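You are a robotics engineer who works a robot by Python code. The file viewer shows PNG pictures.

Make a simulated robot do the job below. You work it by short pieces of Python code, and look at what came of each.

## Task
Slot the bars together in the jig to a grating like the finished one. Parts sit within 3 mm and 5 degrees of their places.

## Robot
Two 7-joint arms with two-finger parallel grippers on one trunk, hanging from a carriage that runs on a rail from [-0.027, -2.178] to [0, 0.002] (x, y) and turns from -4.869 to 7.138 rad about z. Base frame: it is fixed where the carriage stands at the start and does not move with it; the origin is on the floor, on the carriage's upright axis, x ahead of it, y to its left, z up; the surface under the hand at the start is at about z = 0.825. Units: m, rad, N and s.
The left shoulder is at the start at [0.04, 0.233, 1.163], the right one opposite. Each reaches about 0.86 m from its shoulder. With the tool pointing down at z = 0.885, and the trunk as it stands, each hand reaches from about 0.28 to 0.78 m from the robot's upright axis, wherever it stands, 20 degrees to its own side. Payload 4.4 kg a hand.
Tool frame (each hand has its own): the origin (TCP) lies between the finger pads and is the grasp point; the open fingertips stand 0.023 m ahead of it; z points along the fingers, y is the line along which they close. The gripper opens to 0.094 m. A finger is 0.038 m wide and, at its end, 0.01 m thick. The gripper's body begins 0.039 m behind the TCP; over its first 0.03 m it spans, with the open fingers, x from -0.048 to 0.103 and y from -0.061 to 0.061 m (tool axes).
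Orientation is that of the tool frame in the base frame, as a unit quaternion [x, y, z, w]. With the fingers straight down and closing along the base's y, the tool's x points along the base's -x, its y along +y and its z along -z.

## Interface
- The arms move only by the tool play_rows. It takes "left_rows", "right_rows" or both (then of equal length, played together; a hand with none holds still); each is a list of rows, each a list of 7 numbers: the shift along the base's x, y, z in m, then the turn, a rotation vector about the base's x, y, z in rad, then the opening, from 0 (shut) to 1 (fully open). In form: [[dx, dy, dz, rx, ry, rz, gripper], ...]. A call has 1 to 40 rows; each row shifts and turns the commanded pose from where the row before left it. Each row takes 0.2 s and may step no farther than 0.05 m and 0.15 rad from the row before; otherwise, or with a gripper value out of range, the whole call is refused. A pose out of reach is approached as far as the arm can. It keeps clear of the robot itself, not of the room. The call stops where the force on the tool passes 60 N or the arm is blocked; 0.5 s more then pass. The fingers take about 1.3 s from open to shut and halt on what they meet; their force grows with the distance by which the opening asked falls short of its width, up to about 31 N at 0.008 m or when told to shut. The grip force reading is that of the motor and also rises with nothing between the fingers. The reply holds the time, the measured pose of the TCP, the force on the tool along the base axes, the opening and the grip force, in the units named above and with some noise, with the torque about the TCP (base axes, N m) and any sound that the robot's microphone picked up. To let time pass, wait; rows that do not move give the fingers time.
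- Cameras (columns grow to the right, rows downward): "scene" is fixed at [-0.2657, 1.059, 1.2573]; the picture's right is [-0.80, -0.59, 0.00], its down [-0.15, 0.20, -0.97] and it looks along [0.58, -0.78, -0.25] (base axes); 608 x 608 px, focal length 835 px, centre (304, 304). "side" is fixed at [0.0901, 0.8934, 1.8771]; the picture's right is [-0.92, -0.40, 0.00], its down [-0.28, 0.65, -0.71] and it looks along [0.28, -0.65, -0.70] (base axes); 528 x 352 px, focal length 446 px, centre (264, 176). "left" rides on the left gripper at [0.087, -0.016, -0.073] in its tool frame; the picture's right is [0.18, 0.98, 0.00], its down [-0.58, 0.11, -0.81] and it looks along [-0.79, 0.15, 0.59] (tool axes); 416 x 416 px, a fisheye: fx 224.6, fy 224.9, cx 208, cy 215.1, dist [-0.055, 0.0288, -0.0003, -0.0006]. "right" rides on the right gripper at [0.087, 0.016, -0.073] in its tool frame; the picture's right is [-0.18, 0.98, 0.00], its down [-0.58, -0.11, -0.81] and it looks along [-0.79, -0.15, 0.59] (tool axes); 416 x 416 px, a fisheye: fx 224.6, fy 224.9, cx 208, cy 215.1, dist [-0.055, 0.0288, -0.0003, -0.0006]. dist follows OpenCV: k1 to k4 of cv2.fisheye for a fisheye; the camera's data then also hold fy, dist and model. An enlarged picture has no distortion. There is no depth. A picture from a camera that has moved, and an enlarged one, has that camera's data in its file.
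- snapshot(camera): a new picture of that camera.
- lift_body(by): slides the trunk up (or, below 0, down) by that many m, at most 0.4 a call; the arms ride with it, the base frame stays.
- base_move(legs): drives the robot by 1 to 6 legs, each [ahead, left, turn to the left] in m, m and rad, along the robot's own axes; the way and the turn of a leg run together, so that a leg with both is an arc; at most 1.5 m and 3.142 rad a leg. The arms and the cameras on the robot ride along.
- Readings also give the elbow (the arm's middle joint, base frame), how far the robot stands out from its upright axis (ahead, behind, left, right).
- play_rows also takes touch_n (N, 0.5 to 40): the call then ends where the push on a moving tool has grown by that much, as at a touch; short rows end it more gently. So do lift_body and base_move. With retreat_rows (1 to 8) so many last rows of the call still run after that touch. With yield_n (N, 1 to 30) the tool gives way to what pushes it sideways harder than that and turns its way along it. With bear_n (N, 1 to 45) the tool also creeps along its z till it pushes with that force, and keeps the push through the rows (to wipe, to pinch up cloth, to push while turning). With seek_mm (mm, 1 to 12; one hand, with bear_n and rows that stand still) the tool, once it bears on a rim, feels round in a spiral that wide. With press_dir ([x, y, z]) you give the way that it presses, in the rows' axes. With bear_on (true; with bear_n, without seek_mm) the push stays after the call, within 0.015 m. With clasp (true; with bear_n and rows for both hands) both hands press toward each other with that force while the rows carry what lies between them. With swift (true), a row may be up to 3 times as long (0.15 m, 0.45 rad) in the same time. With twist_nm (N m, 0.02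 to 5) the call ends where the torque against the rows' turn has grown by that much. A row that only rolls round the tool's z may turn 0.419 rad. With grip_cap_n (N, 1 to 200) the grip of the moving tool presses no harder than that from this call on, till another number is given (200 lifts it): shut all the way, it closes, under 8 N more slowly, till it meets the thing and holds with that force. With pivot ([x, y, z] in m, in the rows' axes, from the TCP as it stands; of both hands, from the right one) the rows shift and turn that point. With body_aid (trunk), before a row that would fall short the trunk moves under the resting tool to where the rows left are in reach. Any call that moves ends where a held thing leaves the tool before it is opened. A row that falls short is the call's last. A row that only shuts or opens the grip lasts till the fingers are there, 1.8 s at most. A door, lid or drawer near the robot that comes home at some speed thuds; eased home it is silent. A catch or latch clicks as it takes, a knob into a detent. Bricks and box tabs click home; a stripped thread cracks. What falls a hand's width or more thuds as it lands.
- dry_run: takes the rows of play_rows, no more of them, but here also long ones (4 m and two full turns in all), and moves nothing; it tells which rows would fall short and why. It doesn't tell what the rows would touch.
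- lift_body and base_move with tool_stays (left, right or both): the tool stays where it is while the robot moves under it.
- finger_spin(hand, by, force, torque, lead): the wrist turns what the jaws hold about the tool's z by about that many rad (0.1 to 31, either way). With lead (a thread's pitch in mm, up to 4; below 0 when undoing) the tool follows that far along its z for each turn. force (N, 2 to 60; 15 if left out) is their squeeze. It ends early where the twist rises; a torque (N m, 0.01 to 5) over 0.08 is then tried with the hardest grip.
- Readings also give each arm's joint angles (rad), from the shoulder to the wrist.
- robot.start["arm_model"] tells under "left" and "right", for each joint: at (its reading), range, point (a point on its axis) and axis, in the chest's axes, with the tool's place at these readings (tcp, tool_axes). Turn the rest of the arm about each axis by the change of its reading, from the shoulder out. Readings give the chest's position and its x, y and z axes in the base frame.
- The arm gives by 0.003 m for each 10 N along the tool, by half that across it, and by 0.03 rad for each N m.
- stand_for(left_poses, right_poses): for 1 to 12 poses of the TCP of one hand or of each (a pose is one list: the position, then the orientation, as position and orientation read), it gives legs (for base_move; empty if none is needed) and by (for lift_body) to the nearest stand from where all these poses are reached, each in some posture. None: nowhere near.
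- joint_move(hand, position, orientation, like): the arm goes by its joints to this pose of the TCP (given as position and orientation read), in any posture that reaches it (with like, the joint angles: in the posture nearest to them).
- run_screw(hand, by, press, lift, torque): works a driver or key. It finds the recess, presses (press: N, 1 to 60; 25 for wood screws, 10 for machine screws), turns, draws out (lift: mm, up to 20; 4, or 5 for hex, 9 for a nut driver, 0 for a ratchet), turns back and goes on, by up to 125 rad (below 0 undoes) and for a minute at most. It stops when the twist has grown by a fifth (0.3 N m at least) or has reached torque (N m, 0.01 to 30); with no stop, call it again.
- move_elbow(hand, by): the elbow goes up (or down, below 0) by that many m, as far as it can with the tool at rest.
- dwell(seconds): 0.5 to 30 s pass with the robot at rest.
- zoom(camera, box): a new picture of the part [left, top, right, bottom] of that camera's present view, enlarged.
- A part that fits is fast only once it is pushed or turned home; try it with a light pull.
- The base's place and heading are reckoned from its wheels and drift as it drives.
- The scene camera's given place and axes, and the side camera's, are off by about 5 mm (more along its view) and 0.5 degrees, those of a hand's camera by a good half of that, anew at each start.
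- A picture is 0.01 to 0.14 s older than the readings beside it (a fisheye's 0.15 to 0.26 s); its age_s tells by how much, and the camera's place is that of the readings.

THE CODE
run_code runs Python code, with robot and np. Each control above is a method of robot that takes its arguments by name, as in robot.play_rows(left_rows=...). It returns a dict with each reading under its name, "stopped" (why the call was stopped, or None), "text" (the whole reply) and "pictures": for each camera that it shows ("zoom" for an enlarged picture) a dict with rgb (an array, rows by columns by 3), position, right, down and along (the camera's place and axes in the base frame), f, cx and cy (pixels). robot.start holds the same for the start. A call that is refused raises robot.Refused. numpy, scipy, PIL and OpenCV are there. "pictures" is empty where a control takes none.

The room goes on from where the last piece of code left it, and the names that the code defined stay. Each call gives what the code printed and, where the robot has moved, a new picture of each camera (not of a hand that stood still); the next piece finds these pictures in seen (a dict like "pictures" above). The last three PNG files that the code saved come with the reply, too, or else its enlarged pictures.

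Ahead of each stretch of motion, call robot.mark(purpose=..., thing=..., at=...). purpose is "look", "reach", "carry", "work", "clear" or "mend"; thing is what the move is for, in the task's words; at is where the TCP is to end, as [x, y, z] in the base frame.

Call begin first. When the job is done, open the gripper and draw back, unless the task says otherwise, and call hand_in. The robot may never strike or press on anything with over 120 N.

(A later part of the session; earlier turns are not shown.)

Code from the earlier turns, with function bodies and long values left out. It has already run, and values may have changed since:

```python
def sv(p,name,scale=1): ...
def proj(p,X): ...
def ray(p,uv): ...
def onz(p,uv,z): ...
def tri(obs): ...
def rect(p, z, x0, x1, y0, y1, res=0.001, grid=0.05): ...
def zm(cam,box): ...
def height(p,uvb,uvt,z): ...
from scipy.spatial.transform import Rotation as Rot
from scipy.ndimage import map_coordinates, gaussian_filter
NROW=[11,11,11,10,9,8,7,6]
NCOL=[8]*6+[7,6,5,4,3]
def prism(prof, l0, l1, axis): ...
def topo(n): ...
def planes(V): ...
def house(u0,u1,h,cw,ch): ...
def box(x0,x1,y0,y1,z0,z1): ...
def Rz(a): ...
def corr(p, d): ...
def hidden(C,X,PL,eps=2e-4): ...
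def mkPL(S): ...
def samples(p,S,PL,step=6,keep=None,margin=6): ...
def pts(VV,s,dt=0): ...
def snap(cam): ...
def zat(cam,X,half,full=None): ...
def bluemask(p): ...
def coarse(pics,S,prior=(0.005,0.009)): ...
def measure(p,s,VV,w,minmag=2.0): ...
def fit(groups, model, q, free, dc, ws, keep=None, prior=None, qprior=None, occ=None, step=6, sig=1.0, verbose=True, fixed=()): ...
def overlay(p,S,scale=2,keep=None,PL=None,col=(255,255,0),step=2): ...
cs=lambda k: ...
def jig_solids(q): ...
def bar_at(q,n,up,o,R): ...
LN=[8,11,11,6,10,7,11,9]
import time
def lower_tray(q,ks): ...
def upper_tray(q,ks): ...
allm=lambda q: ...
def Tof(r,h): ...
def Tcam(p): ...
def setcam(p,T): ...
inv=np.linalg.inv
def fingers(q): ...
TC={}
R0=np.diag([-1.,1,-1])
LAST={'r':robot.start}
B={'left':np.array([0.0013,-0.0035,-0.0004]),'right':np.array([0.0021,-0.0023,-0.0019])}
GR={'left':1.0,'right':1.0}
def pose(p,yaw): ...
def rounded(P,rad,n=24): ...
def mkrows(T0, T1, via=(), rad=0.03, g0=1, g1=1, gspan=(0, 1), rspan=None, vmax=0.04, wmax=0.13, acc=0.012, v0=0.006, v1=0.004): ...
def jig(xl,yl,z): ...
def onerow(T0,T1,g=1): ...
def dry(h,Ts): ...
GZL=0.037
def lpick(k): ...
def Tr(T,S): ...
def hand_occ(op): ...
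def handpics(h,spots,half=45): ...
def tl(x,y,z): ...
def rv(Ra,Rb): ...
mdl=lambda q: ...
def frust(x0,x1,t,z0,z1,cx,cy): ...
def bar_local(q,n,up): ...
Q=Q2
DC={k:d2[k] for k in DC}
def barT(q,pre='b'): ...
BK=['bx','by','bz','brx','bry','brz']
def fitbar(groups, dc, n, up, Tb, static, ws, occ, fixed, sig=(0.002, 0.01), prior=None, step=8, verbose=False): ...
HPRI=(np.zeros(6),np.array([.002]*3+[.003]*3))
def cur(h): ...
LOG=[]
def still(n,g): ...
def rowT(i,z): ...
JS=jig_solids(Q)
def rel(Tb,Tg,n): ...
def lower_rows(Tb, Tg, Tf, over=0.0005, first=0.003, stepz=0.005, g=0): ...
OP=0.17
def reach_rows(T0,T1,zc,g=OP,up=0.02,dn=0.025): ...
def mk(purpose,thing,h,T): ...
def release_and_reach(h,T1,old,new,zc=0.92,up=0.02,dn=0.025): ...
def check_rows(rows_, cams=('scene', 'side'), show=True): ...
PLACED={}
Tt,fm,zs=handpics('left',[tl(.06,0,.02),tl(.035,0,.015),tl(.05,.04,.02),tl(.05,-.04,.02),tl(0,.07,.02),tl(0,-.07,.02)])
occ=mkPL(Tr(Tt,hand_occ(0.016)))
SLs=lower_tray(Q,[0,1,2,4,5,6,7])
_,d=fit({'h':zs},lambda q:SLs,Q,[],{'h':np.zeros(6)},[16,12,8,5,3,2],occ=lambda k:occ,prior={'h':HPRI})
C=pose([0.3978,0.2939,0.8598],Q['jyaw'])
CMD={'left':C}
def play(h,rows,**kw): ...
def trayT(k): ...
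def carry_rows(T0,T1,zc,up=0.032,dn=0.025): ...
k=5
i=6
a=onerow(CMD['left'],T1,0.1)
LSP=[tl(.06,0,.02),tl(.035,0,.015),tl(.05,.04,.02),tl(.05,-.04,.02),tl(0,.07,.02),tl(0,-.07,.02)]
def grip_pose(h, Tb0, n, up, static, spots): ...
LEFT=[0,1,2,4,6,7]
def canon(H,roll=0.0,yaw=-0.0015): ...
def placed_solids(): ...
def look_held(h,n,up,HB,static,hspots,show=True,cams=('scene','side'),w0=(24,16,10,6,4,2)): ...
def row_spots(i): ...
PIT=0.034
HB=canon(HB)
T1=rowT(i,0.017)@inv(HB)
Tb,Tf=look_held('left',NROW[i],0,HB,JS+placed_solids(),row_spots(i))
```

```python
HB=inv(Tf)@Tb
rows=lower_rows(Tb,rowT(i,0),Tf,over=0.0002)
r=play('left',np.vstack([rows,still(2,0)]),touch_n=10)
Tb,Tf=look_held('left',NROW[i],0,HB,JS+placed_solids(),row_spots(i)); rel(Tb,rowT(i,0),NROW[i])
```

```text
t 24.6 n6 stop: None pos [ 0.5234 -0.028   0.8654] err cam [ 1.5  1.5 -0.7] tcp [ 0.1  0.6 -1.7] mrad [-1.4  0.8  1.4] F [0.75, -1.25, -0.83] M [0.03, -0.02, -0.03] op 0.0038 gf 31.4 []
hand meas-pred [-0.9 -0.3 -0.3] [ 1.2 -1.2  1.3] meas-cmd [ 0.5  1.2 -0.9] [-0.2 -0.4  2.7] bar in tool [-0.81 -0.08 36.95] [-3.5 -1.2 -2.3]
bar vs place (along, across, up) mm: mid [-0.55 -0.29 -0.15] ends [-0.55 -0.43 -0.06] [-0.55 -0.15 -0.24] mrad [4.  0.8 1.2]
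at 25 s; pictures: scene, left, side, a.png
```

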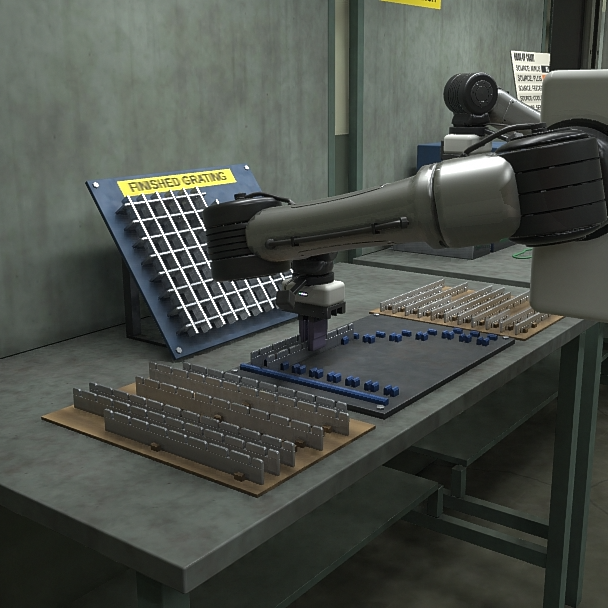

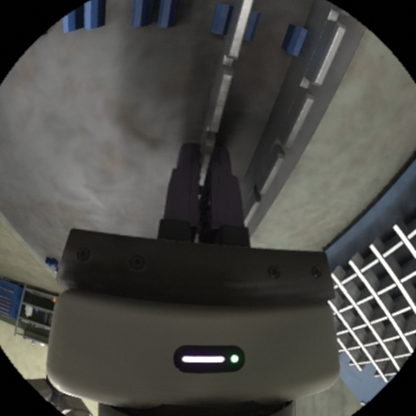

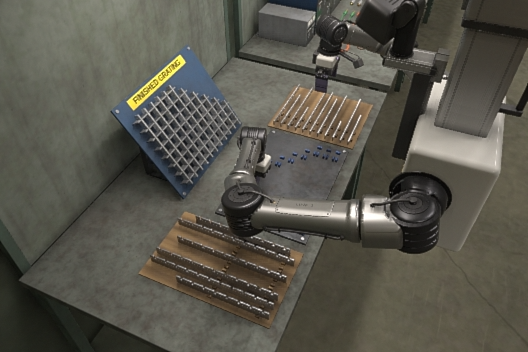

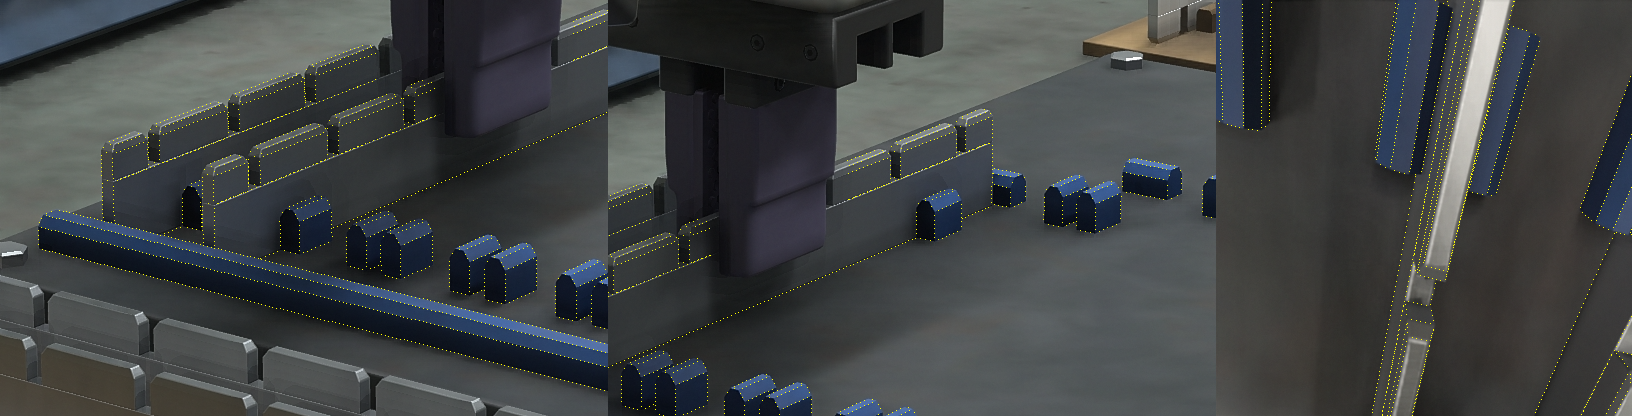

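```python
PLACED[('r',6)]=Tb
BIAS={'pick':np.array([-0.0007,0.0008,-0.001]),'place':np.array([0.0007,0.001,-0.0006])}
def aim(T,key): T=T.copy(); T[:3,3]-=BIAS[key]; return T
def pick_lower(k,old):
    global HB,Tf
    name='lower bar with %d slots'%LN[k]; h='left'
    mk('clear',old,h,CMD[h]); play(h,still(1,OP))
    T1=pose(lpick(k),Q[f'la{k}']); mk('reach',name,h,T1)
    r=play(h,reach_rows(CMD[h],aim(T1,'pick'),0.92)); assert not r['stopped'] and np.linalg.norm(r['left_force'])<4
    r=play(h,still(1,0)); assert 0.002<r['left_opening']<0.006
    LEFT.remove(k)
    Tf,HB=grip_pose(h,trayT(k),LN[k],0,lower_tray(Q,LEFT)+JS,LSP); HB=canon(HB)
    assert abs(HB[0,3])<0.003 and abs(HB[2,3]-GZL)<0.002
def place_lower(i):
    global HB,Tf,Tb
    h='left'; n=NROW[i]; name='lower bar with %d slots'%n
    mk('carry',name,h,rowT(i,0)@inv(HB))
    r=play(h,np.vstack([carry_rows(CMD[h],aim(rowT(i,0.017)@inv(HB),'place'),0.925),still(2,0)])); assert not r['stopped']
    Tb,Tf=look_held(h,n,0,HB,JS+placed_solids(),row_spots(i),show=False); rel(Tb,rowT(i,0),n)
    E=inv(rowT(i,0))@Tb; assert np.abs(E[:2,3]).max()<0.0025 and abs(E[2,3]-0.017)<0.003
    HB=inv(Tf)@Tb
    r=play(h,np.vstack([lower_rows(Tb,rowT(i,0),Tf,over=0.0002),still(2,0)]),touch_n=10)
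    Tb,Tf=look_held(h,n,0,HB,JS+placed_solids(),row_spots(i)); rel(Tb,rowT(i,0),n); PLACED[('r',i)]=Tb
pick_lower(0,'lower bar with 7 slots'); place_lower(5)
```

```text
t 25.4 n1 stop: None pos [ 0.5234 -0.0279  0.8653] err cam [ 1.5  1.6 -0.7] tcp [ 0.1  0.6 -1.7] mrad [-1.3  0.8  1.6] F [0.27, -0.43, 0.0] M [-0.01, 0.02, -0.01] op 0.0158 gf 0.1 []
t 29.6 n19 stop: None pos [0.4336 0.3808 0.8602] err cam [ 0.6  0.2 -1.1] tcp [ 0.9  0.6 -0.8] mrad [ 0.9  2.1 -1.3] F [-0.3, 0.5, 0.1] M [-0.02, 0.0, 0.01] op 0.0158 gf 0.1 []
t 30.4 n1 stop: None pos [0.4331 0.3811 0.8602] err cam [ 0.   0.6 -1.1] tcp [ 0.4  1.  -0.8] mrad [ 2.5  2.3 -1.1] F [-0.19, 0.8, 0.19] M [0.03, 0.02, 0.01] op 0.0037 gf 31.1 []
hand meas-pred [-0.8 -0.3 -1. ] [-6.7  3.6 -3.5] meas-cmd [-0.8  0.3 -2.1] [-4.2  5.9 -4.6] bar in tool [-0.46 -0.06 35.97] [-9.9 -5.9 -0.6]
t 34.9 n22 stop: None pos [ 0.4907 -0.045   0.8827] err cam [2.9 2.  0.8] tcp [1.4 0.8 1.5] mrad [2.2 5.  1.8] F [0.23, 0.05, -2.34] M [0.0, -0.03, 0.01] op 0.0037 gf 30.6 []
hand meas-pred [-2.2 -0.6  0.7] [-2.4 -0.6  0.7] meas-cmd [0.7 1.4 1.5] [-0.3  4.5  2.5] bar in tool [-0.46 -0.08 36.84] [-2.3 -1.5 -2.4]
bar vs place (along, across, up) mm: mid [-0.38 -0.3  18.27] ends [-0.38 -0.75 18.81] [-0.38  0.16 17.72] mrad [-2.2  4.   3.3]
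t 36.5 n7 stop: None pos [ 0.4886 -0.046   0.8646] err cam [0.5 1.2 1.2] tcp [-0.2  1.3  1.7] mrad [-0.2  2.8 -0.4] F [-0.05, 0.48, 0.72] M [0.09, -0.03, 0.06] op 0.0037 gf 30.8 []
hand meas-pred [-0.  -0.1  0. ] [-1.6 -0.2  0.7] meas-cmd [0.5 1.1 1.2] [-1.8  2.5  0.4] bar in tool [-0.38 -0.09 36.45] [-2.7  0.4 -2.5]
bar vs place (along, across, up) mm: mid [ 0.26 -0.07 -0.15] ends [ 0.26  0.2  -0.1 ] [ 0.26 -0.34 -0.21] mrad [ 2.4  0.4 -2. ]
at 37 s; pictures: scene, left, side, a.png
```

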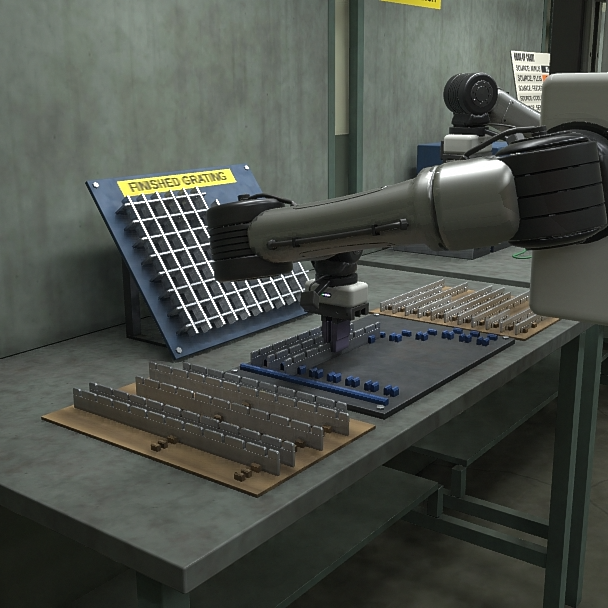

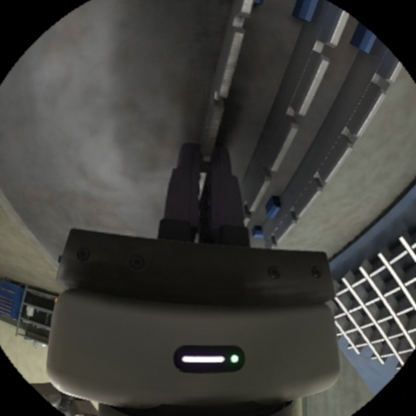

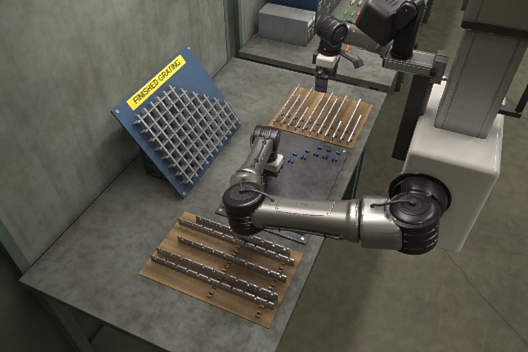

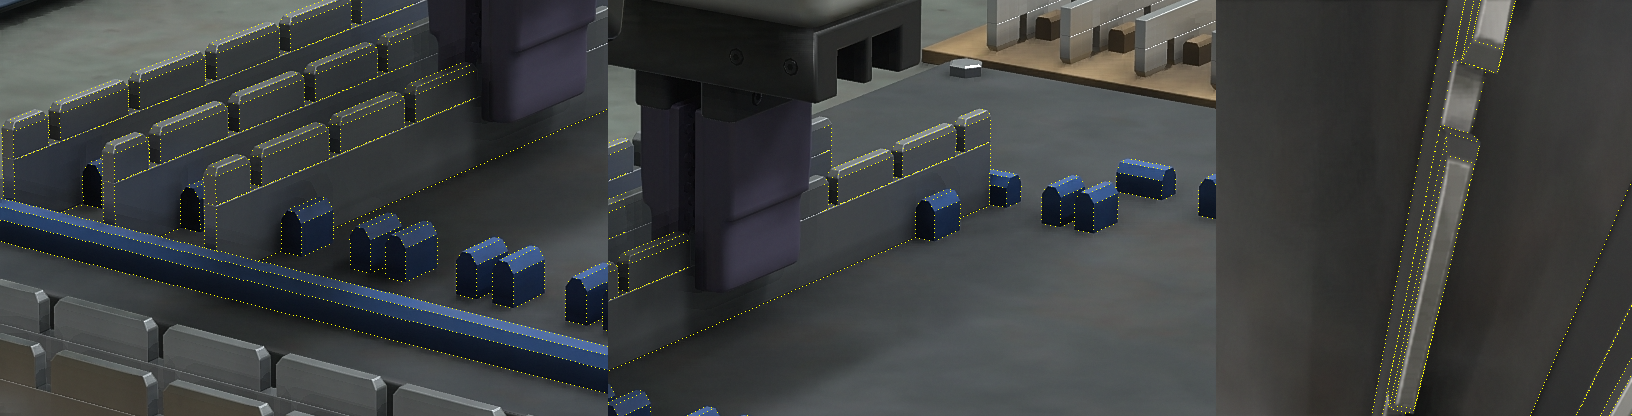

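```python
def pick_lower(k,old):
    global HB,Tf
    name='lower bar with %d slots'%LN[k]; h='left'
    mk('clear',old,h,CMD[h]); play(h,still(1,OP))
    T1=pose(lpick(k),Q[f'la{k}']); mk('reach',name,h,T1)
    r=play(h,reach_rows(CMD[h],aim(T1,'pick'),0.92)); assert not r['stopped'] and np.linalg.norm(r['left_force'])<4
    r=play(h,still(1,0)); assert 0.002<r['left_opening']<0.006
    LEFT.remove(k)
    Tf,H=grip_pose(h,trayT(k),LN[k],0,lower_tray(Q,LEFT)+JS,LSP)
    H2=inv(cur(h))@trayT(k); HB=canon(H2,roll=-0.002,yaw=-0.0023); HB[:3,3]=[np.clip(H[0,3],-0.002,0.001),0,0.0367]
    assert abs(H2[0,3])<0.004 and abs(H2[2,3]-GZL)<0.003
BIAS['place'][2]=0.0
pick_lower(7,'lower bar with 8 slots'); place_lower(4)
```

```text
t 37.3 n1 stop: None pos [ 0.4897 -0.0447  0.8629] err cam [ 1.7  2.5 -0.6] tcp [0.6 0.4 1.3] mrad [ 0.9  5.2 -0.1] F [-0.16, 0.14, 0.88] M [-0.02, 0.01, 0.01] op 0.016 gf 0.0 []
t 41.3 n18 stop: None pos [0.4706 0.178  0.8607] err cam [-0.6  0.7 -0.5] tcp [ 0.3  1.5 -0.9] mrad [-1.6  2.  -2.2] F [0.2, 0.4, -0.3] M [0.0, 0.04, -0.05] op 0.016 gf 0.1 []
t 42.1 n1 stop: None pos [0.4706 0.1778 0.8608] err cam [-0.6  0.5 -0.5] tcp [ 0.3  1.5 -0.8] mrad [-1.7  1.8 -1.9] F [0.01, 0.03, 0.25] M [0.0, -0.04, -0.01] op 0.004 gf 31.1 []
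hand meas-pred [-0.1  0.1 -0.4] [ 1.4 -2.4  0.2] meas-cmd [-0.7  0.6 -0.9] [-0.3 -0.6 -1.6] bar in tool [-0.04 -0.14 37.12] [-1.3  0.7 -2.4]
t 46.4 n21 stop: None pos [ 0.4542 -0.0616  0.8827] err cam [0.4 2.3 0.7] tcp [1.7 0.5 2.2] mrad [-3.1 -1.2 -1.6] F [-0.12, -0.35, -2.89] M [-0.01, -0.03, 0.0] op 0.004 gf 30.9 []
hand meas-pred [-0.3 -1.5 -0.2] [-1.4 -2.1  0.4] meas-cmd [0.1 0.8 0.5] [-4.4 -3.3 -1.3] bar in tool [ 0.22  0.33 36.75] [-12.1   3.4  -6.6]
bar vs place (along, across, up) mm: mid [ 0.12 -0.13 17.46] ends [ 0.12 -0.6  17.57] [ 0.12  0.34 17.35] mrad [13.5  0.7  3.1]
t 47.8 n6 stop: None pos [ 0.4553 -0.0636  0.865 ] err cam [1.  0.1 0.6] tcp [ 0.5  0.1 -0.6] mrad [ 1.9 -4.2  3.1] F [-0.76, 1.11, 1.13] M [0.03, 0.01, 0.06] op 0.004 gf 31.1 []
hand meas-pred [-0.7  0.8  0.3] [-3.8  0.3 -0.4] meas-cmd [0.3 0.9 0.9] [-1.8 -3.9  2.7] bar in tool [-0.04  0.38 37.08] [-18.2   1.2  -2.5]
bar vs place (along, across, up) mm: mid [ 0.03  0.2  -0.12] ends [ 0.03  0.22 -0.06] [ 0.03  0.18 -0.17] mrad [ 6.7  0.4 -0.1]
at 48 s; pictures: scene, left, side, a.png
```

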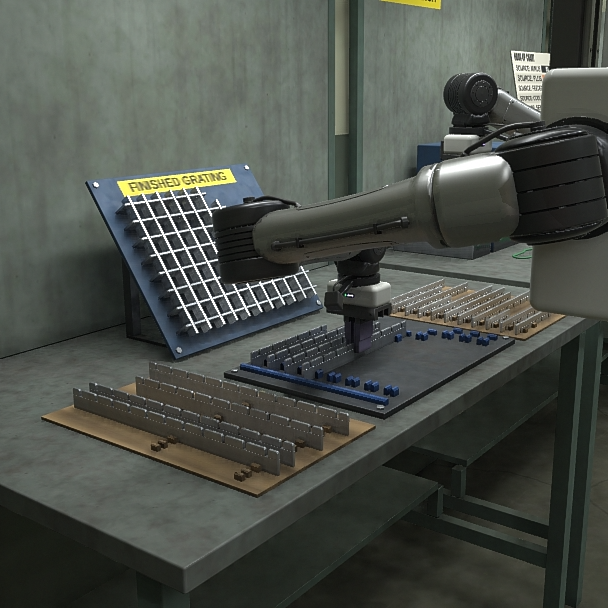

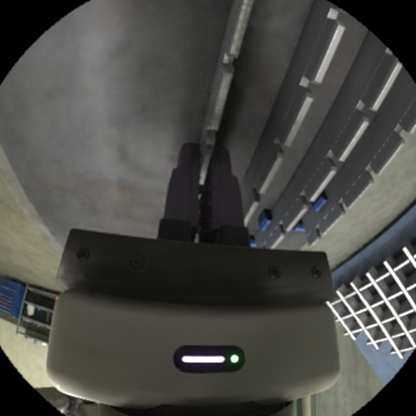

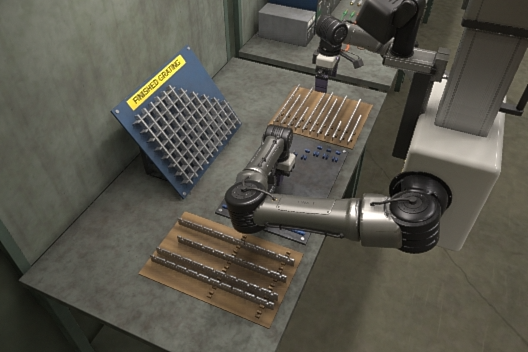

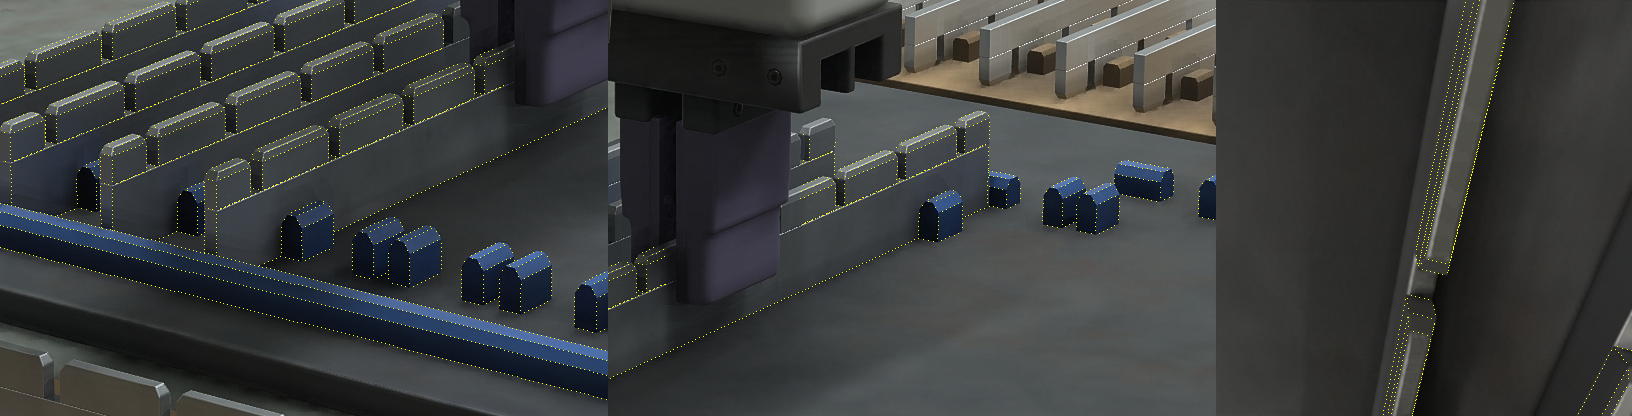

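```python
pick_lower(4,'lower bar with 9 slots'); place_lower(3)
```

```text
t 49.0 n1 stop: None pos [ 0.4551 -0.0636  0.865 ] err cam [0.8 0.1 0.7] tcp [ 0.4  0.2 -0.6] mrad [ 1.9 -4.8  3.7] F [0.08, 0.11, -0.87] M [0.02, 0.0, -0.03] op 0.0158 gf 0.0 []
t 53.2 n19 stop: None pos [0.466  0.2651 0.8598] err cam [ 0.3  0.9 -1.5] tcp [ 1.5 -0.2  0.3] mrad [-1.7  1.8 -5. ] F [0.1, -0.1, 0.2] M [-0.01, -0.01, 0.0] op 0.0158 gf 0.0 []
t 53.9 n1 stop: None pos [0.468  0.2637 0.8602] err cam [ 2.3 -0.5 -1.1] tcp [ 2.6 -0.6 -1.3] mrad [-1.2  1.9 -4. ] F [0.09, 0.01, -0.26] M [0.02, -0.01, 0.02] op 0.0037 gf 31.0 []
hand meas-pred [-1.7  0.8  0.1] [ 0.8 -1.7 -0.9] meas-cmd [ 0.5  0.3 -1. ] [-0.3  0.1 -4.9] bar in tool [ 1.26 -0.07 37.02] [-3.3 -0.1 -3. ]
t 58.4 n22 stop: None pos [ 0.42   -0.0794  0.881 ] err cam [ 0.5  2.1 -1. ] tcp [-0.1  1.6 -1.2] mrad [-1.3  1.7  3.5] F [-0.25, -0.06, -3.42] M [0.01, 0.0, 0.03] op 0.0037 gf 31.0 []
hand meas-pred [ 0.6 -0.8 -0.6] [-2.8  0.2 -1. ] meas-cmd [ 1.1  1.3 -1.6] [-4.2  1.9  2.5] bar in tool [ 1.23 -0.07 36.77] [-9.6 -0.7 -0.1]
bar vs place (along, across, up) mm: mid [-0.39  0.27 15.3 ] ends [-0.39  0.21 14.78] [-0.39  0.33 15.81] mrad [ 5.7 -3.   0.4]
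t 59.8 n6 stop: None pos [ 0.4219 -0.0796  0.8662] err cam [ 2.4  2.4 -0.3] tcp [ 1.5  0.2 -1.9] mrad [-1.6  3.3 -0.6] F [-0.06, 0.28, -1.43] M [-0.15, 0.01, -0.01] op 0.0037 gf 31.7 []
hand meas-pred [-0.5 -2.2 -2.1] [-3.5 -5.7 -3.2] meas-cmd [ 1.9  0.2 -2.4] [-5.1 -2.5 -3.8] bar in tool [ 1.16  0.16 36.29] [-16.1  -1.5  -1.7]
bar vs place (along, across, up) mm: mid [ 1.22  1.23 -0.49] ends [ 1.22  2.05 -0.78] [ 1.22  0.42 -0.21] mrad [11.  -1.7 -4.8]
at 60 s; pictures: scene, left, side, a.png
```

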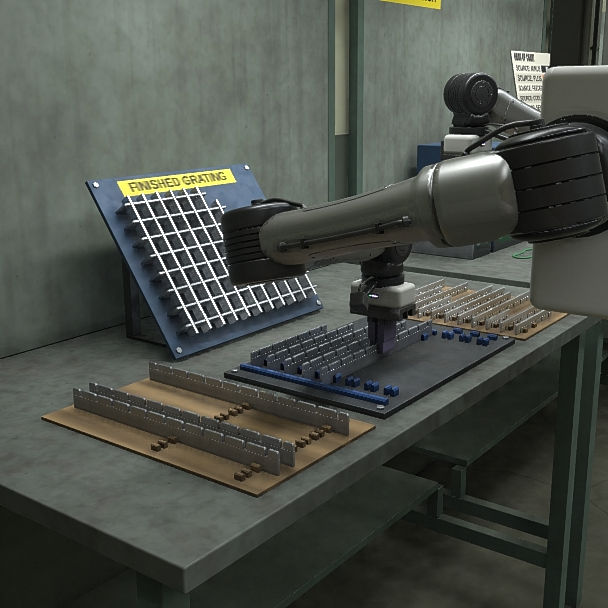

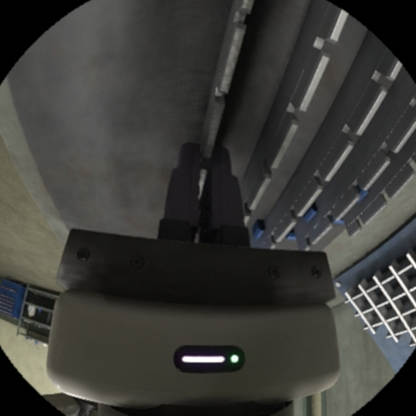

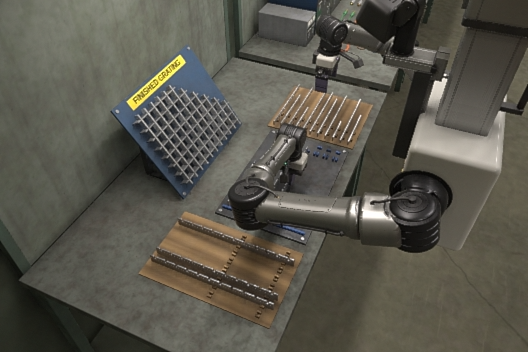

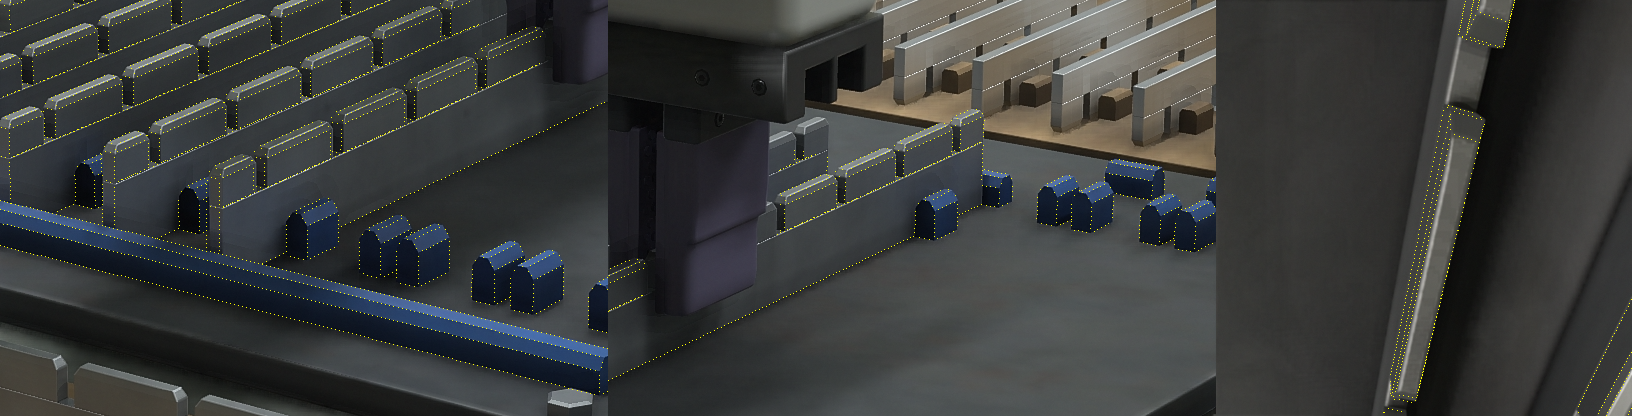

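```python
def profiles(p,s,VV,W):
    if 'f32' not in p: p['f32']=gaussian_filter(np.sqrt(p['rgb'].astype(np.float32)*255+100),(0.7,0.7,0))
    X=pts(VV,s); im=p['f32']; uv=proj(p,X); tg=proj(p,pts(VV,s,1e-3))-uv; tg/=np.linalg.norm(tg,axis=1,keepdims=True); n=np.stack([-tg[:,1],tg[:,0]],1)
    o=np.arange(-W-1,W+1.01,1.0); pr=0
    for a in (-1.5,0,1.5):
        Pp=uv[:,None,:]+n[:,None,:]*o[None,:,None]+a*tg[:,None,:]
        pr=pr+np.stack([map_coordinates(im[...,c],[Pp[...,1]-.5,Pp[...,0]-.5],order=1,mode='nearest') for c in range(3)],-1)/3
    g=np.linalg.norm(pr[:,2:]-pr[:,:-2],axis=-1); g=np.sqrt(np.minimum(g,40))
    J=np.stack([((proj(p,X+e*1e-4)-uv)*n).sum(1)/1e-4 for e in np.eye(3)],1)
    return g,J
def gridsearch(items,rng=0.003,st=0.0003,W=45):
    # items: (picture, solids, occluders, sign); the best common shift
    Gs=[];Js=[]
    for p,S,occ,sg in items:
        s=samples(p,S,mkPL(S)+occ,step=8)
        if not len(s): continue
        g,J=profiles(p,s,np.concatenate(S),W); sig=max(0.6,np.median(np.linalg.norm(J,axis=1))*st*0.6)
        Gs.append(gaussian_filter(g,(0,sig))); Js.append(J*sg)
    g=np.concatenate(Gs); J=np.concatenate(Js)
    if len(g)>4000: ii=np.linspace(0,len(g)-1,4000).astype(int); g=g[ii]; J=J[ii]
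    a=np.arange(-rng,rng+1e-9,st); D=np.stack(np.meshgrid(a,a,a,indexing='ij'),-1).reshape(-1,3); sc=np.zeros(len(D)); base=(np.arange(len(g))*g.shape[1])[:,None]; gf=g.ravel()
    for c in range(0,len(D),1000): sc[c:c+1000]=gf[base+np.clip(np.rint(J@D[c:c+1000].T).astype(int)+W,0,2*W)].mean(0)
    return D[sc.argmax()],sc.max()/np.median(sc)
def guess(h,key):
    Tr_=cur(h); T=CMD[h].copy(); T[:3,3]+=BIAS[key]; T[:3,3]=0.6*T[:3,3]+0.4*Tr_[:3,3]; T[:3,:3]=Rot.from_rotvec(0.75*rv(Tr_,T)).as_matrix()@T[:3,:3]; return T
def handpics(h,spots,half=45,Tt=None):
    f=snap(h); Tt=cur(h) if Tt is None else Tt; Tc=Tt@TC[h]; fm=setcam(f,Tc)
    return Tt,fm,[setcam(zat(h,np.array(sp(Tt) if callable(sp) else sp),half,fm),Tc) for sp in spots]
def shifted(T,d): T=T.copy(); T[:3,3]+=d; return T
def look_held(h,n,up,HB,static,hspots,show=True,cams=('scene','side'),key='place',op=0.004):
    Tt,fm,zs=handpics(h,hspots,Tt=guess(h,key)); L=n*0.017; Hh=0.02 if up else 0.03; loc=bar_local(Q,n,up)
    body=[box(-.05,.05,-.05,.05,-.25,-.06),box(.04,.11,-.04,.04,-.11,-.055)]
    occh=mkPL(Tr(Tt,hand_occ(op))); ob=mkPL(Tr(Tt@HB,[box(-L-.002,L+.002,-.003,.003,-.001,Hh+.001)])); occ=occh+mkPL(Tr(Tt,body))
    G={}; dc={}
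    for c in cams:
        f=corr(snap(c),DC[c]); G[c]=[zat(c,(Tt@HB@[s*max(L-0.04,0.02),0,0.01,1])[:3],51 if c=='scene' else 30,f) for s in (-1,1)]; dc[c]=DC[c]
    PS=mkPL(static)
    d0,sc=gridsearch([(z,static,occh+ob,-1) for z in zs]+[(corr(z,DC[c]),Tr(Tt@HB,loc),occ+PS,1) for c in cams for z in G[c]])
    T0=shifted(Tt,d0); zs=[setcam(z,T0@TC[h]) for z in zs]; G['h']=zs; dc['h']=np.zeros(6)
    occh=mkPL(Tr(T0,hand_occ(op)))
    Tb,d=fitbar(G,dc,n,up,T0@HB,static,[5,4,3,2,2],lambda k:occh if k=='h' else occ,cams,prior={'h':(np.zeros(6),np.array([.0005]*3+[.0015]*3))},sig=(0.0005,0.004))
    Tf=Tcam(corr(zs[0],d['h']))@inv(TC[h]); H=inv(Tf)@Tb
    print('grid',np.round(d0*1e3,1),'%.2f'%sc,'refine',np.round((Tf-T0)[:3,3]*1e3,1),np.round(rv(Tf,T0)*1e3,1),'meas-cmd',np.round((Tf-CMD[h])[:3,3]*1e3,1),np.round(rv(Tf,CMD[h])*1e3,1),'bar in tool',np.round(H[:3,3]*1e3,2),np.round(rv(H,R0)*1e3,1))
    if show:
        S=Tr(Tb,loc)+static; PL=mkPL(S)
        ims=[overlay(corr(z,d[cams[0]]),S,1,PL=PL+occ,step=4)[100:516] if cams[0]=='scene' else overlay(corr(z,d[cams[0]]),S,417/352,PL=PL+occ,step=4)[:416] for z in G[cams[0]]]+[overlay(corr(zs[0],d['h']),S,1,PL=PL+occh,step=4)]
        sv(np.hstack(ims),'a.png')
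    return Tb,Tf
del PLACED[('r',3)]
HB=canon(HB,roll=-0.005,yaw=-0.002); t0=time.time()
Tb,Tf=look_held('left',10,0,HB,JS+placed_solids(),row_spots(3)); rel(Tb,rowT(3,0),10); PLACED[('r',3)]=Tb; print(time.time()-t0)
```

```text
grid [ 0.6 -1.5 -1.8] 1.96 refine [-0.1  0.1 -0.4] [-3.1 -4.2 -2.7] meas-cmd [ 1.9  0.2 -2.3] [-4.3 -1.7 -3.2] bar in tool [ 1.13  0.07 36.34] [-12.5  -1.8  -1.6]
bar vs place (along, across, up) mm: mid [ 1.22  1.09 -0.46] ends [ 1.23  1.82 -0.67] [ 1.22  0.37 -0.25] mrad [ 6.6 -1.3 -4.3]
13.158859968185425
at 60 s; pictures: a.png
```

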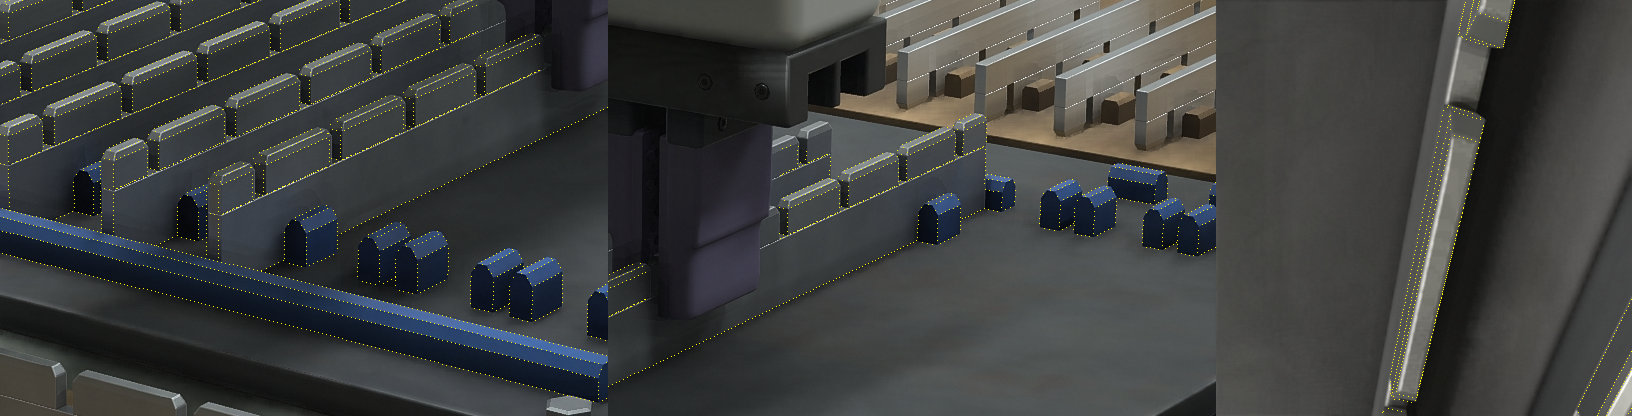

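```python
f=corr(snap('scene'),DC['scene']); z=zat('scene',jig(3*PIT,0,0.015),25,f); zc=corr(z,DC['scene'])
S1=Tr(rowT(3,0),bar_local(Q,10,0)); S2=Tr(Tb,bar_local(Q,10,0))
sv(np.hstack([z['rgb'],overlay(zc,S1+JS,1,step=3),overlay(zc,S2+JS,1,step=3)])[100:520],'a.png')
Tt,fm,zs=handpics('left',row_spots(3),Tt=Tf); S=JS+placed_solids(); PL=mkPL(S)+mkPL(Tr(Tf,hand_occ(0.004)))
sv(np.hstack([overlay(z,S,1,PL=PL,step=4) for z in zs[1:5]]),'b.png')
for k_,T in PLACED.items(): print(k_,end=' '); rel(T,rowT(k_[1],0),NROW[k_[1]])
```

```text
('r', 7) bar vs place (along, across, up) mm: mid [-0.37  0.41 -0.32] ends [-0.37  0.41 -0.5 ] [-0.37  0.4  -0.13] mrad [ 1.2 -1.8 -0. ]
('r', 6) bar vs place (along, across, up) mm: mid [-0.55 -0.29 -0.15] ends [-0.55 -0.43 -0.06] [-0.55 -0.15 -0.24] mrad [4.  0.8 1.2]
('r', 5) bar vs place (along, across, up) mm: mid [ 0.26 -0.07 -0.15] ends [ 0.26  0.2  -0.1 ] [ 0.26 -0.34 -0.21] mrad [ 2.4  0.4 -2. ]
('r', 4) bar vs place (along, across, up) mm: mid [ 0.03  0.2  -0.12] ends [ 0.03  0.22 -0.06] [ 0.03  0.18 -0.17] mrad [ 6.7  0.4 -0.1]
('r', 3) bar vs place (along, across, up) mm: mid [ 1.22  1.09 -0.46] ends [ 1.23  1.82 -0.67] [ 1.22  0.37 -0.25] mrad [ 6.6 -1.3 -4.3]
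at 60 s; pictures: a.png, b.png
```

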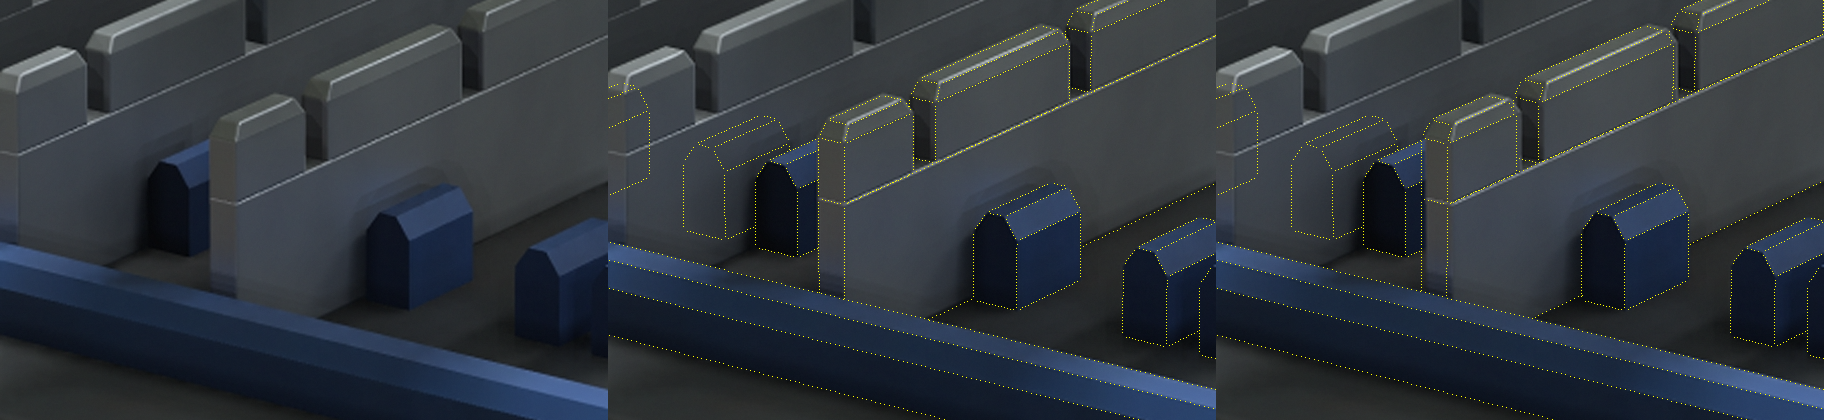

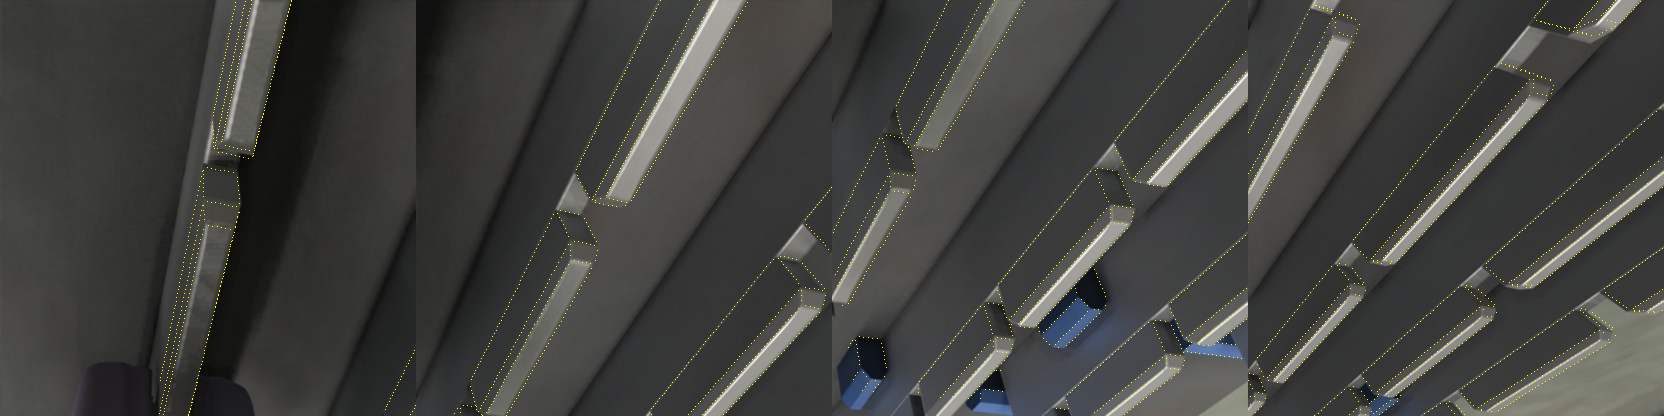

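```python
PLACED[('r',3)]=rowT(3,0)
def samples(p,S,PL,step=6,keep=None,margin=6):
    h,w=p['rgb'].shape[:2]; out=[]; off=0; C=p['position']
    for k,V in enumerate(S):
        dep=(V-C)@p['along']; o0=off; off+=len(V)
        if dep.max()<0.01: continue
        if dep.min()>0.01:
            uv=proj(p,V)
            if uv[:,0].max()<0 or uv[:,0].min()>w or uv[:,1].max()<0 or uv[:,1].min()>h: continue
        N,D=PL[k][:2]; fr=(N@C-D)>0
        for (i,j,f,g) in topo(len(V)//2)[1]:
            if not(fr[f] or fr[g]) or max(dep[i],dep[j])<0.011: continue
            if keep and not keep(k,i,j,V,fr[f],fr[g]): continue
            t0,t1=0.,1.
            if dep[i]<0.01: t0=(0.01-dep[i])/(dep[j]-dep[i])
            if dep[j]<0.01: t1=(0.01-dep[i])/(dep[j]-dep[i])
            if dep.min()>0.01: a,b=uv[i],uv[j]
            else: a,b=proj(p,np.array([V[i]+(V[j]-V[i])*t for t in (t0,t1)]))
            L=np.hypot(*(b-a))
            if L<5: continue
            s0,s1=2/L,1-2/L
            for ax,lim in ((0,w),(1,h)):
                dd=b[ax]-a[ax]
                if abs(dd)>1e-9: u,v=(0-a[ax])/dd,(lim-a[ax])/dd; s0=max(s0,min(u,v)); s1=min(s1,max(u,v))
            if s1<=s0: continue
            m=int(max(1,(s1-s0)*L//step)); s=s0+(np.arange(m)+0.5)/m*(s1-s0)
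            za,zb=dep[i]+(dep[j]-dep[i])*t0,dep[i]+(dep[j]-dep[i])*t1; t=t0+(t1-t0)*s*za/(s*za+(1-s)*zb)
            out.append(np.stack([np.full(m,o0+i),np.full(m,o0+j),t,np.full(m,k)],1))
    if not out: return np.zeros((0,4))
    out=np.concatenate(out); X=pts(np.concatenate(S),out); uv=proj(p,X)
    ok=(uv[:,0]>margin)&(uv[:,0]<w-margin)&(uv[:,1]>margin)&(uv[:,1]<h-margin); out=out[ok]; X=X[ok]
    return out[~hidden(C,X,PL)] if len(out) else out
def fitbar(groups,dc,n,up,Tb,static,ws,occ,fixed,sig=(0.002,0.01),prior=None,step=8,verbose=False,px=3.0):
    loc=bar_local(Q,n,up); mdl=lambda q: Tr(Tb@barT(q),loc)+static
    q={k:0. for k in BK}; sg=[sig[0]]*3+[sig[1]]*3 if len(sig)==2 else sig
    q,d=fit(groups,mdl,q,BK,dc,ws,occ=occ,prior=prior,qprior={k:(0,s) for k,s in zip(BK,sg)},fixed=fixed,step=step,verbose=verbose,sig=px)
    return Tb@barT(q),d
HB=canon(HB,roll=-0.005,yaw=-0.002); del PLACED[('r',3)]
Tb,Tf=look_held('left',10,0,HB,JS+placed_solids(),row_spots(3)); rel(Tb,rowT(3,0),10); PLACED[('r',3)]=rowT(3,0)
```

```text
grid [ 0.6 -1.5 -1.8] 2.04 refine [-0.2  0.1  0. ] [-0.7 -0.8 -0.8] meas-cmd [ 1.8  0.2 -1.9] [-1.9  1.6 -1.3] bar in tool [ 1.12 -0.14 36.68] [-3.  -2.9 -1.6]
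bar vs place (along, across, up) mm: mid [ 1.11  0.66 -0.41] ends [ 1.11  1.06 -0.4 ] [ 1.11  0.25 -0.42] mrad [-6.3  0.1 -2.4]
at 60 s; pictures: a.png
```

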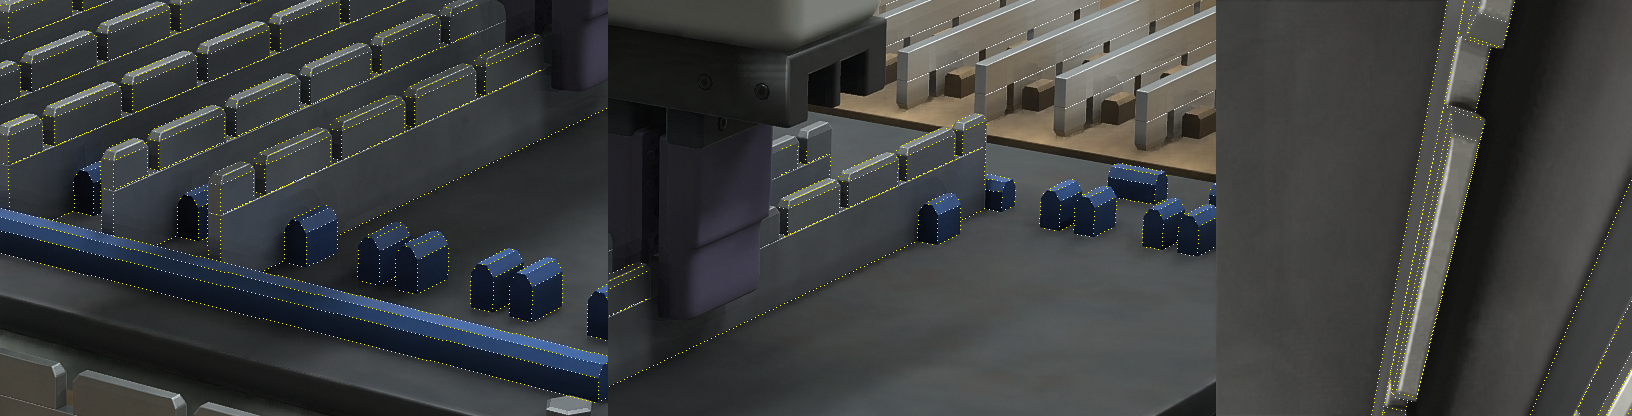

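```python
def place_lower(i):
    global HB,Tf,Tb
    h='left'; n=NROW[i]; name='lower bar with %d slots'%n
    mk('carry',name,h,rowT(i,0)@inv(HB))
    r=play(h,np.vstack([carry_rows(CMD[h],aim(rowT(i,0.017)@inv(HB),'place'),0.925),still(2,0)])); assert not r['stopped']
    Tb,Tf=look_held(h,n,0,HB,JS+placed_solids(),row_spots(i),show=False); rel(Tb,rowT(i,0),n)
    E=inv(rowT(i,0))@Tb; assert np.abs(E[:2,3]).max()<0.0025 and abs(E[2,3]-0.017)<0.003
    rows=lower_rows(Tb,rowT(i,0),Tf,over=0.0003); rows[0,:2]*=0.6; rows[0,3:6]*=0.6
    r=play(h,np.vstack([rows,still(2,0)]),touch_n=10)
    Tb,Tf=look_held(h,n,0,HB,JS+placed_solids(),row_spots(i)); rel(Tb,rowT(i,0),n); PLACED[('r',i)]=rowT(i,0)
pick_lower(6,'lower bar with 10 slots'); place_lower(2)
```

```text
t 60.6 n1 stop: None pos [ 0.4219 -0.0796  0.8662] err cam [ 2.4  2.4 -0.3] tcp [ 1.5  0.2 -1.9] mrad [-1.6  3.3 -0.6] F [-0.44, -0.15, -0.56] M [-0.02, -0.02, -0.03] op 0.016 gf 0.0 []
t 64.8 n19 stop: None pos [0.482  0.2064 0.8609] err cam [-0.1  0.4 -0.4] tcp [2.  0.  0.2] mrad [-0.4  1.7 -5.3] F [-0.2, -0.4, -0.4] M [-0.01, 0.01, -0.02] op 0.016 gf 0.0 []
t 65.8 n1 stop: None pos [0.4818 0.207  0.8611] err cam [-0.3  1.  -0.2] tcp [2.5 0.6 0.6] mrad [-0.   1.8 -5.1] F [-0.03, 0.0, -0.01] M [0.02, 0.05, 0.01] op 0.0038 gf 31.2 []
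hand meas-pred [ 0.5 -0.5  0.2] [ 0.6 -1.6 -0.1] meas-cmd [0.2 0.4 0.1] [ 0.6  0.2 -5.2] bar in tool [ 0.84 -0.   38.07] [-5.6 -0.2 -1.9]
t 70.1 n21 stop: None pos [ 0.3872 -0.0976  0.8816] err cam [ 1.8  0.4 -0.4] tcp [ 0.1 -1.  -0.5] mrad [-2.7 -2.6 -1.8] F [0.32, 0.15, -3.85] M [-0.02, 0.04, 0.0] op 0.0038 gf 30.8 []
grid [-0.9 -1.2 -0.9] 1.88 refine [ 0.3 -0.2 -0. ] [-0.7  2.3  0.9] meas-cmd [ 0.6 -0.7 -1.1] [-2.7  0.4 -0.4] bar in tool [ 0.83 -0.19 38.14] [-1.3  0.2 -1. ]
bar vs place (along, across, up) mm: mid [ 1.8  -0.34 14.48] ends [ 1.8  -0.02 14.34] [ 1.8  -0.66 14.61] mrad [-1.1 -0.7 -1.7]
t 71.5 n6 stop: None pos [ 0.3872 -0.0965  0.8663] err cam [ 1.6  0.5 -0.9] tcp [ 0.   0.2 -0.5] mrad [-2.6 -2.7 -1.3] F [-0.52, -0.44, -2.96] M [0.01, 0.02, -0.02] op 0.0038 gf 30.6 []
grid [-0.6 -0.  -0. ] 1.70 refine [ 0.1 -0.1  0.1] [-0.6 -0.   0.4] meas-cmd [ 0.6  0.7 -0.3] [-2.6 -2.  -0.5] bar in tool [ 1.18 -0.33 36.45] [-3.6  0.6 -1.6]
bar vs place (along, across, up) mm: mid [-1.04 -0.15  2.17] ends [-1.04 -0.11  2.22] [-1.04 -0.2   2.13] mrad [ 4.3  0.2 -0.2]
at 72 s; pictures: scene, left, side, a.png
```

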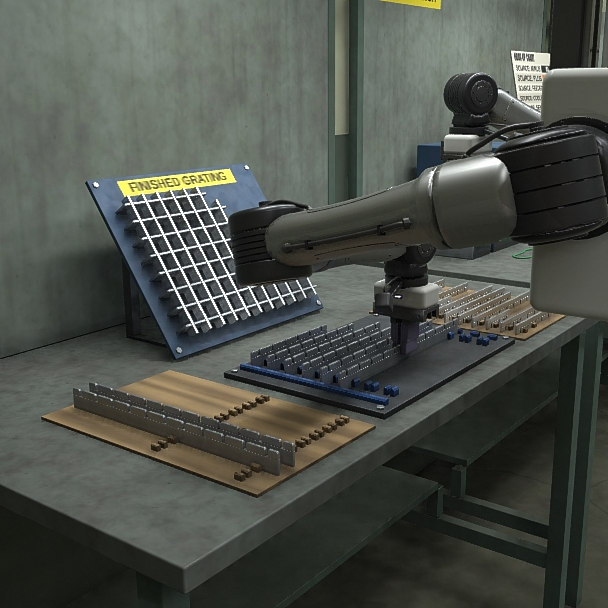

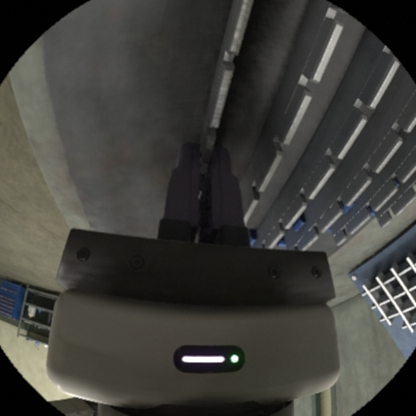

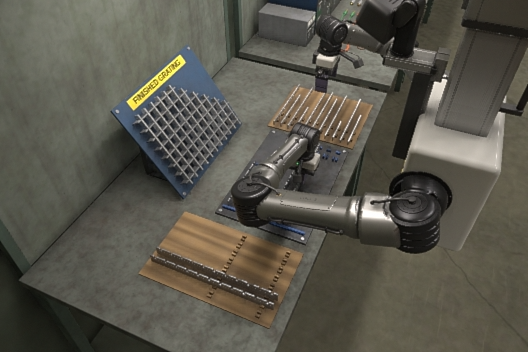

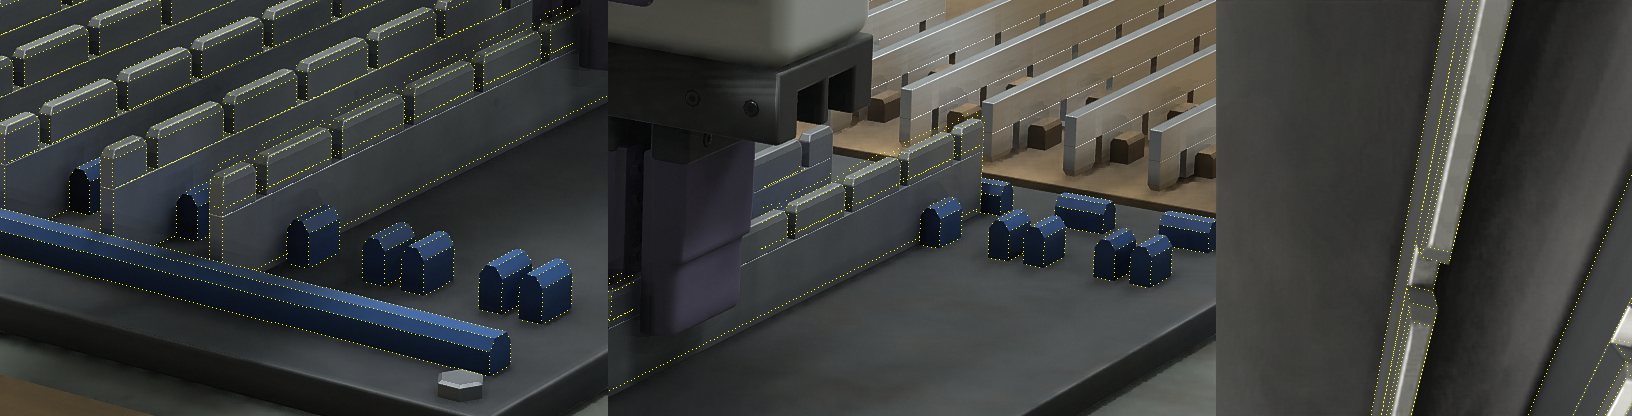

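```python
def nominal_check(i):
    f=corr(snap('scene'),DC['scene']); ims=[]
    S1=Tr(rowT(i,0),bar_local(Q,NROW[i],0))
    for y in (0.0,-(NROW[i]-1)*PIT):
        z=zat('scene',jig(i*PIT,y,0.015),25,f); ims.append(overlay(corr(z,DC['scene']),S1+JS,1,step=3)[120:500])
    sv(np.hstack(ims),'a.png')
nominal_check(2)
```

```text
at 72 s; pictures: a.png
```

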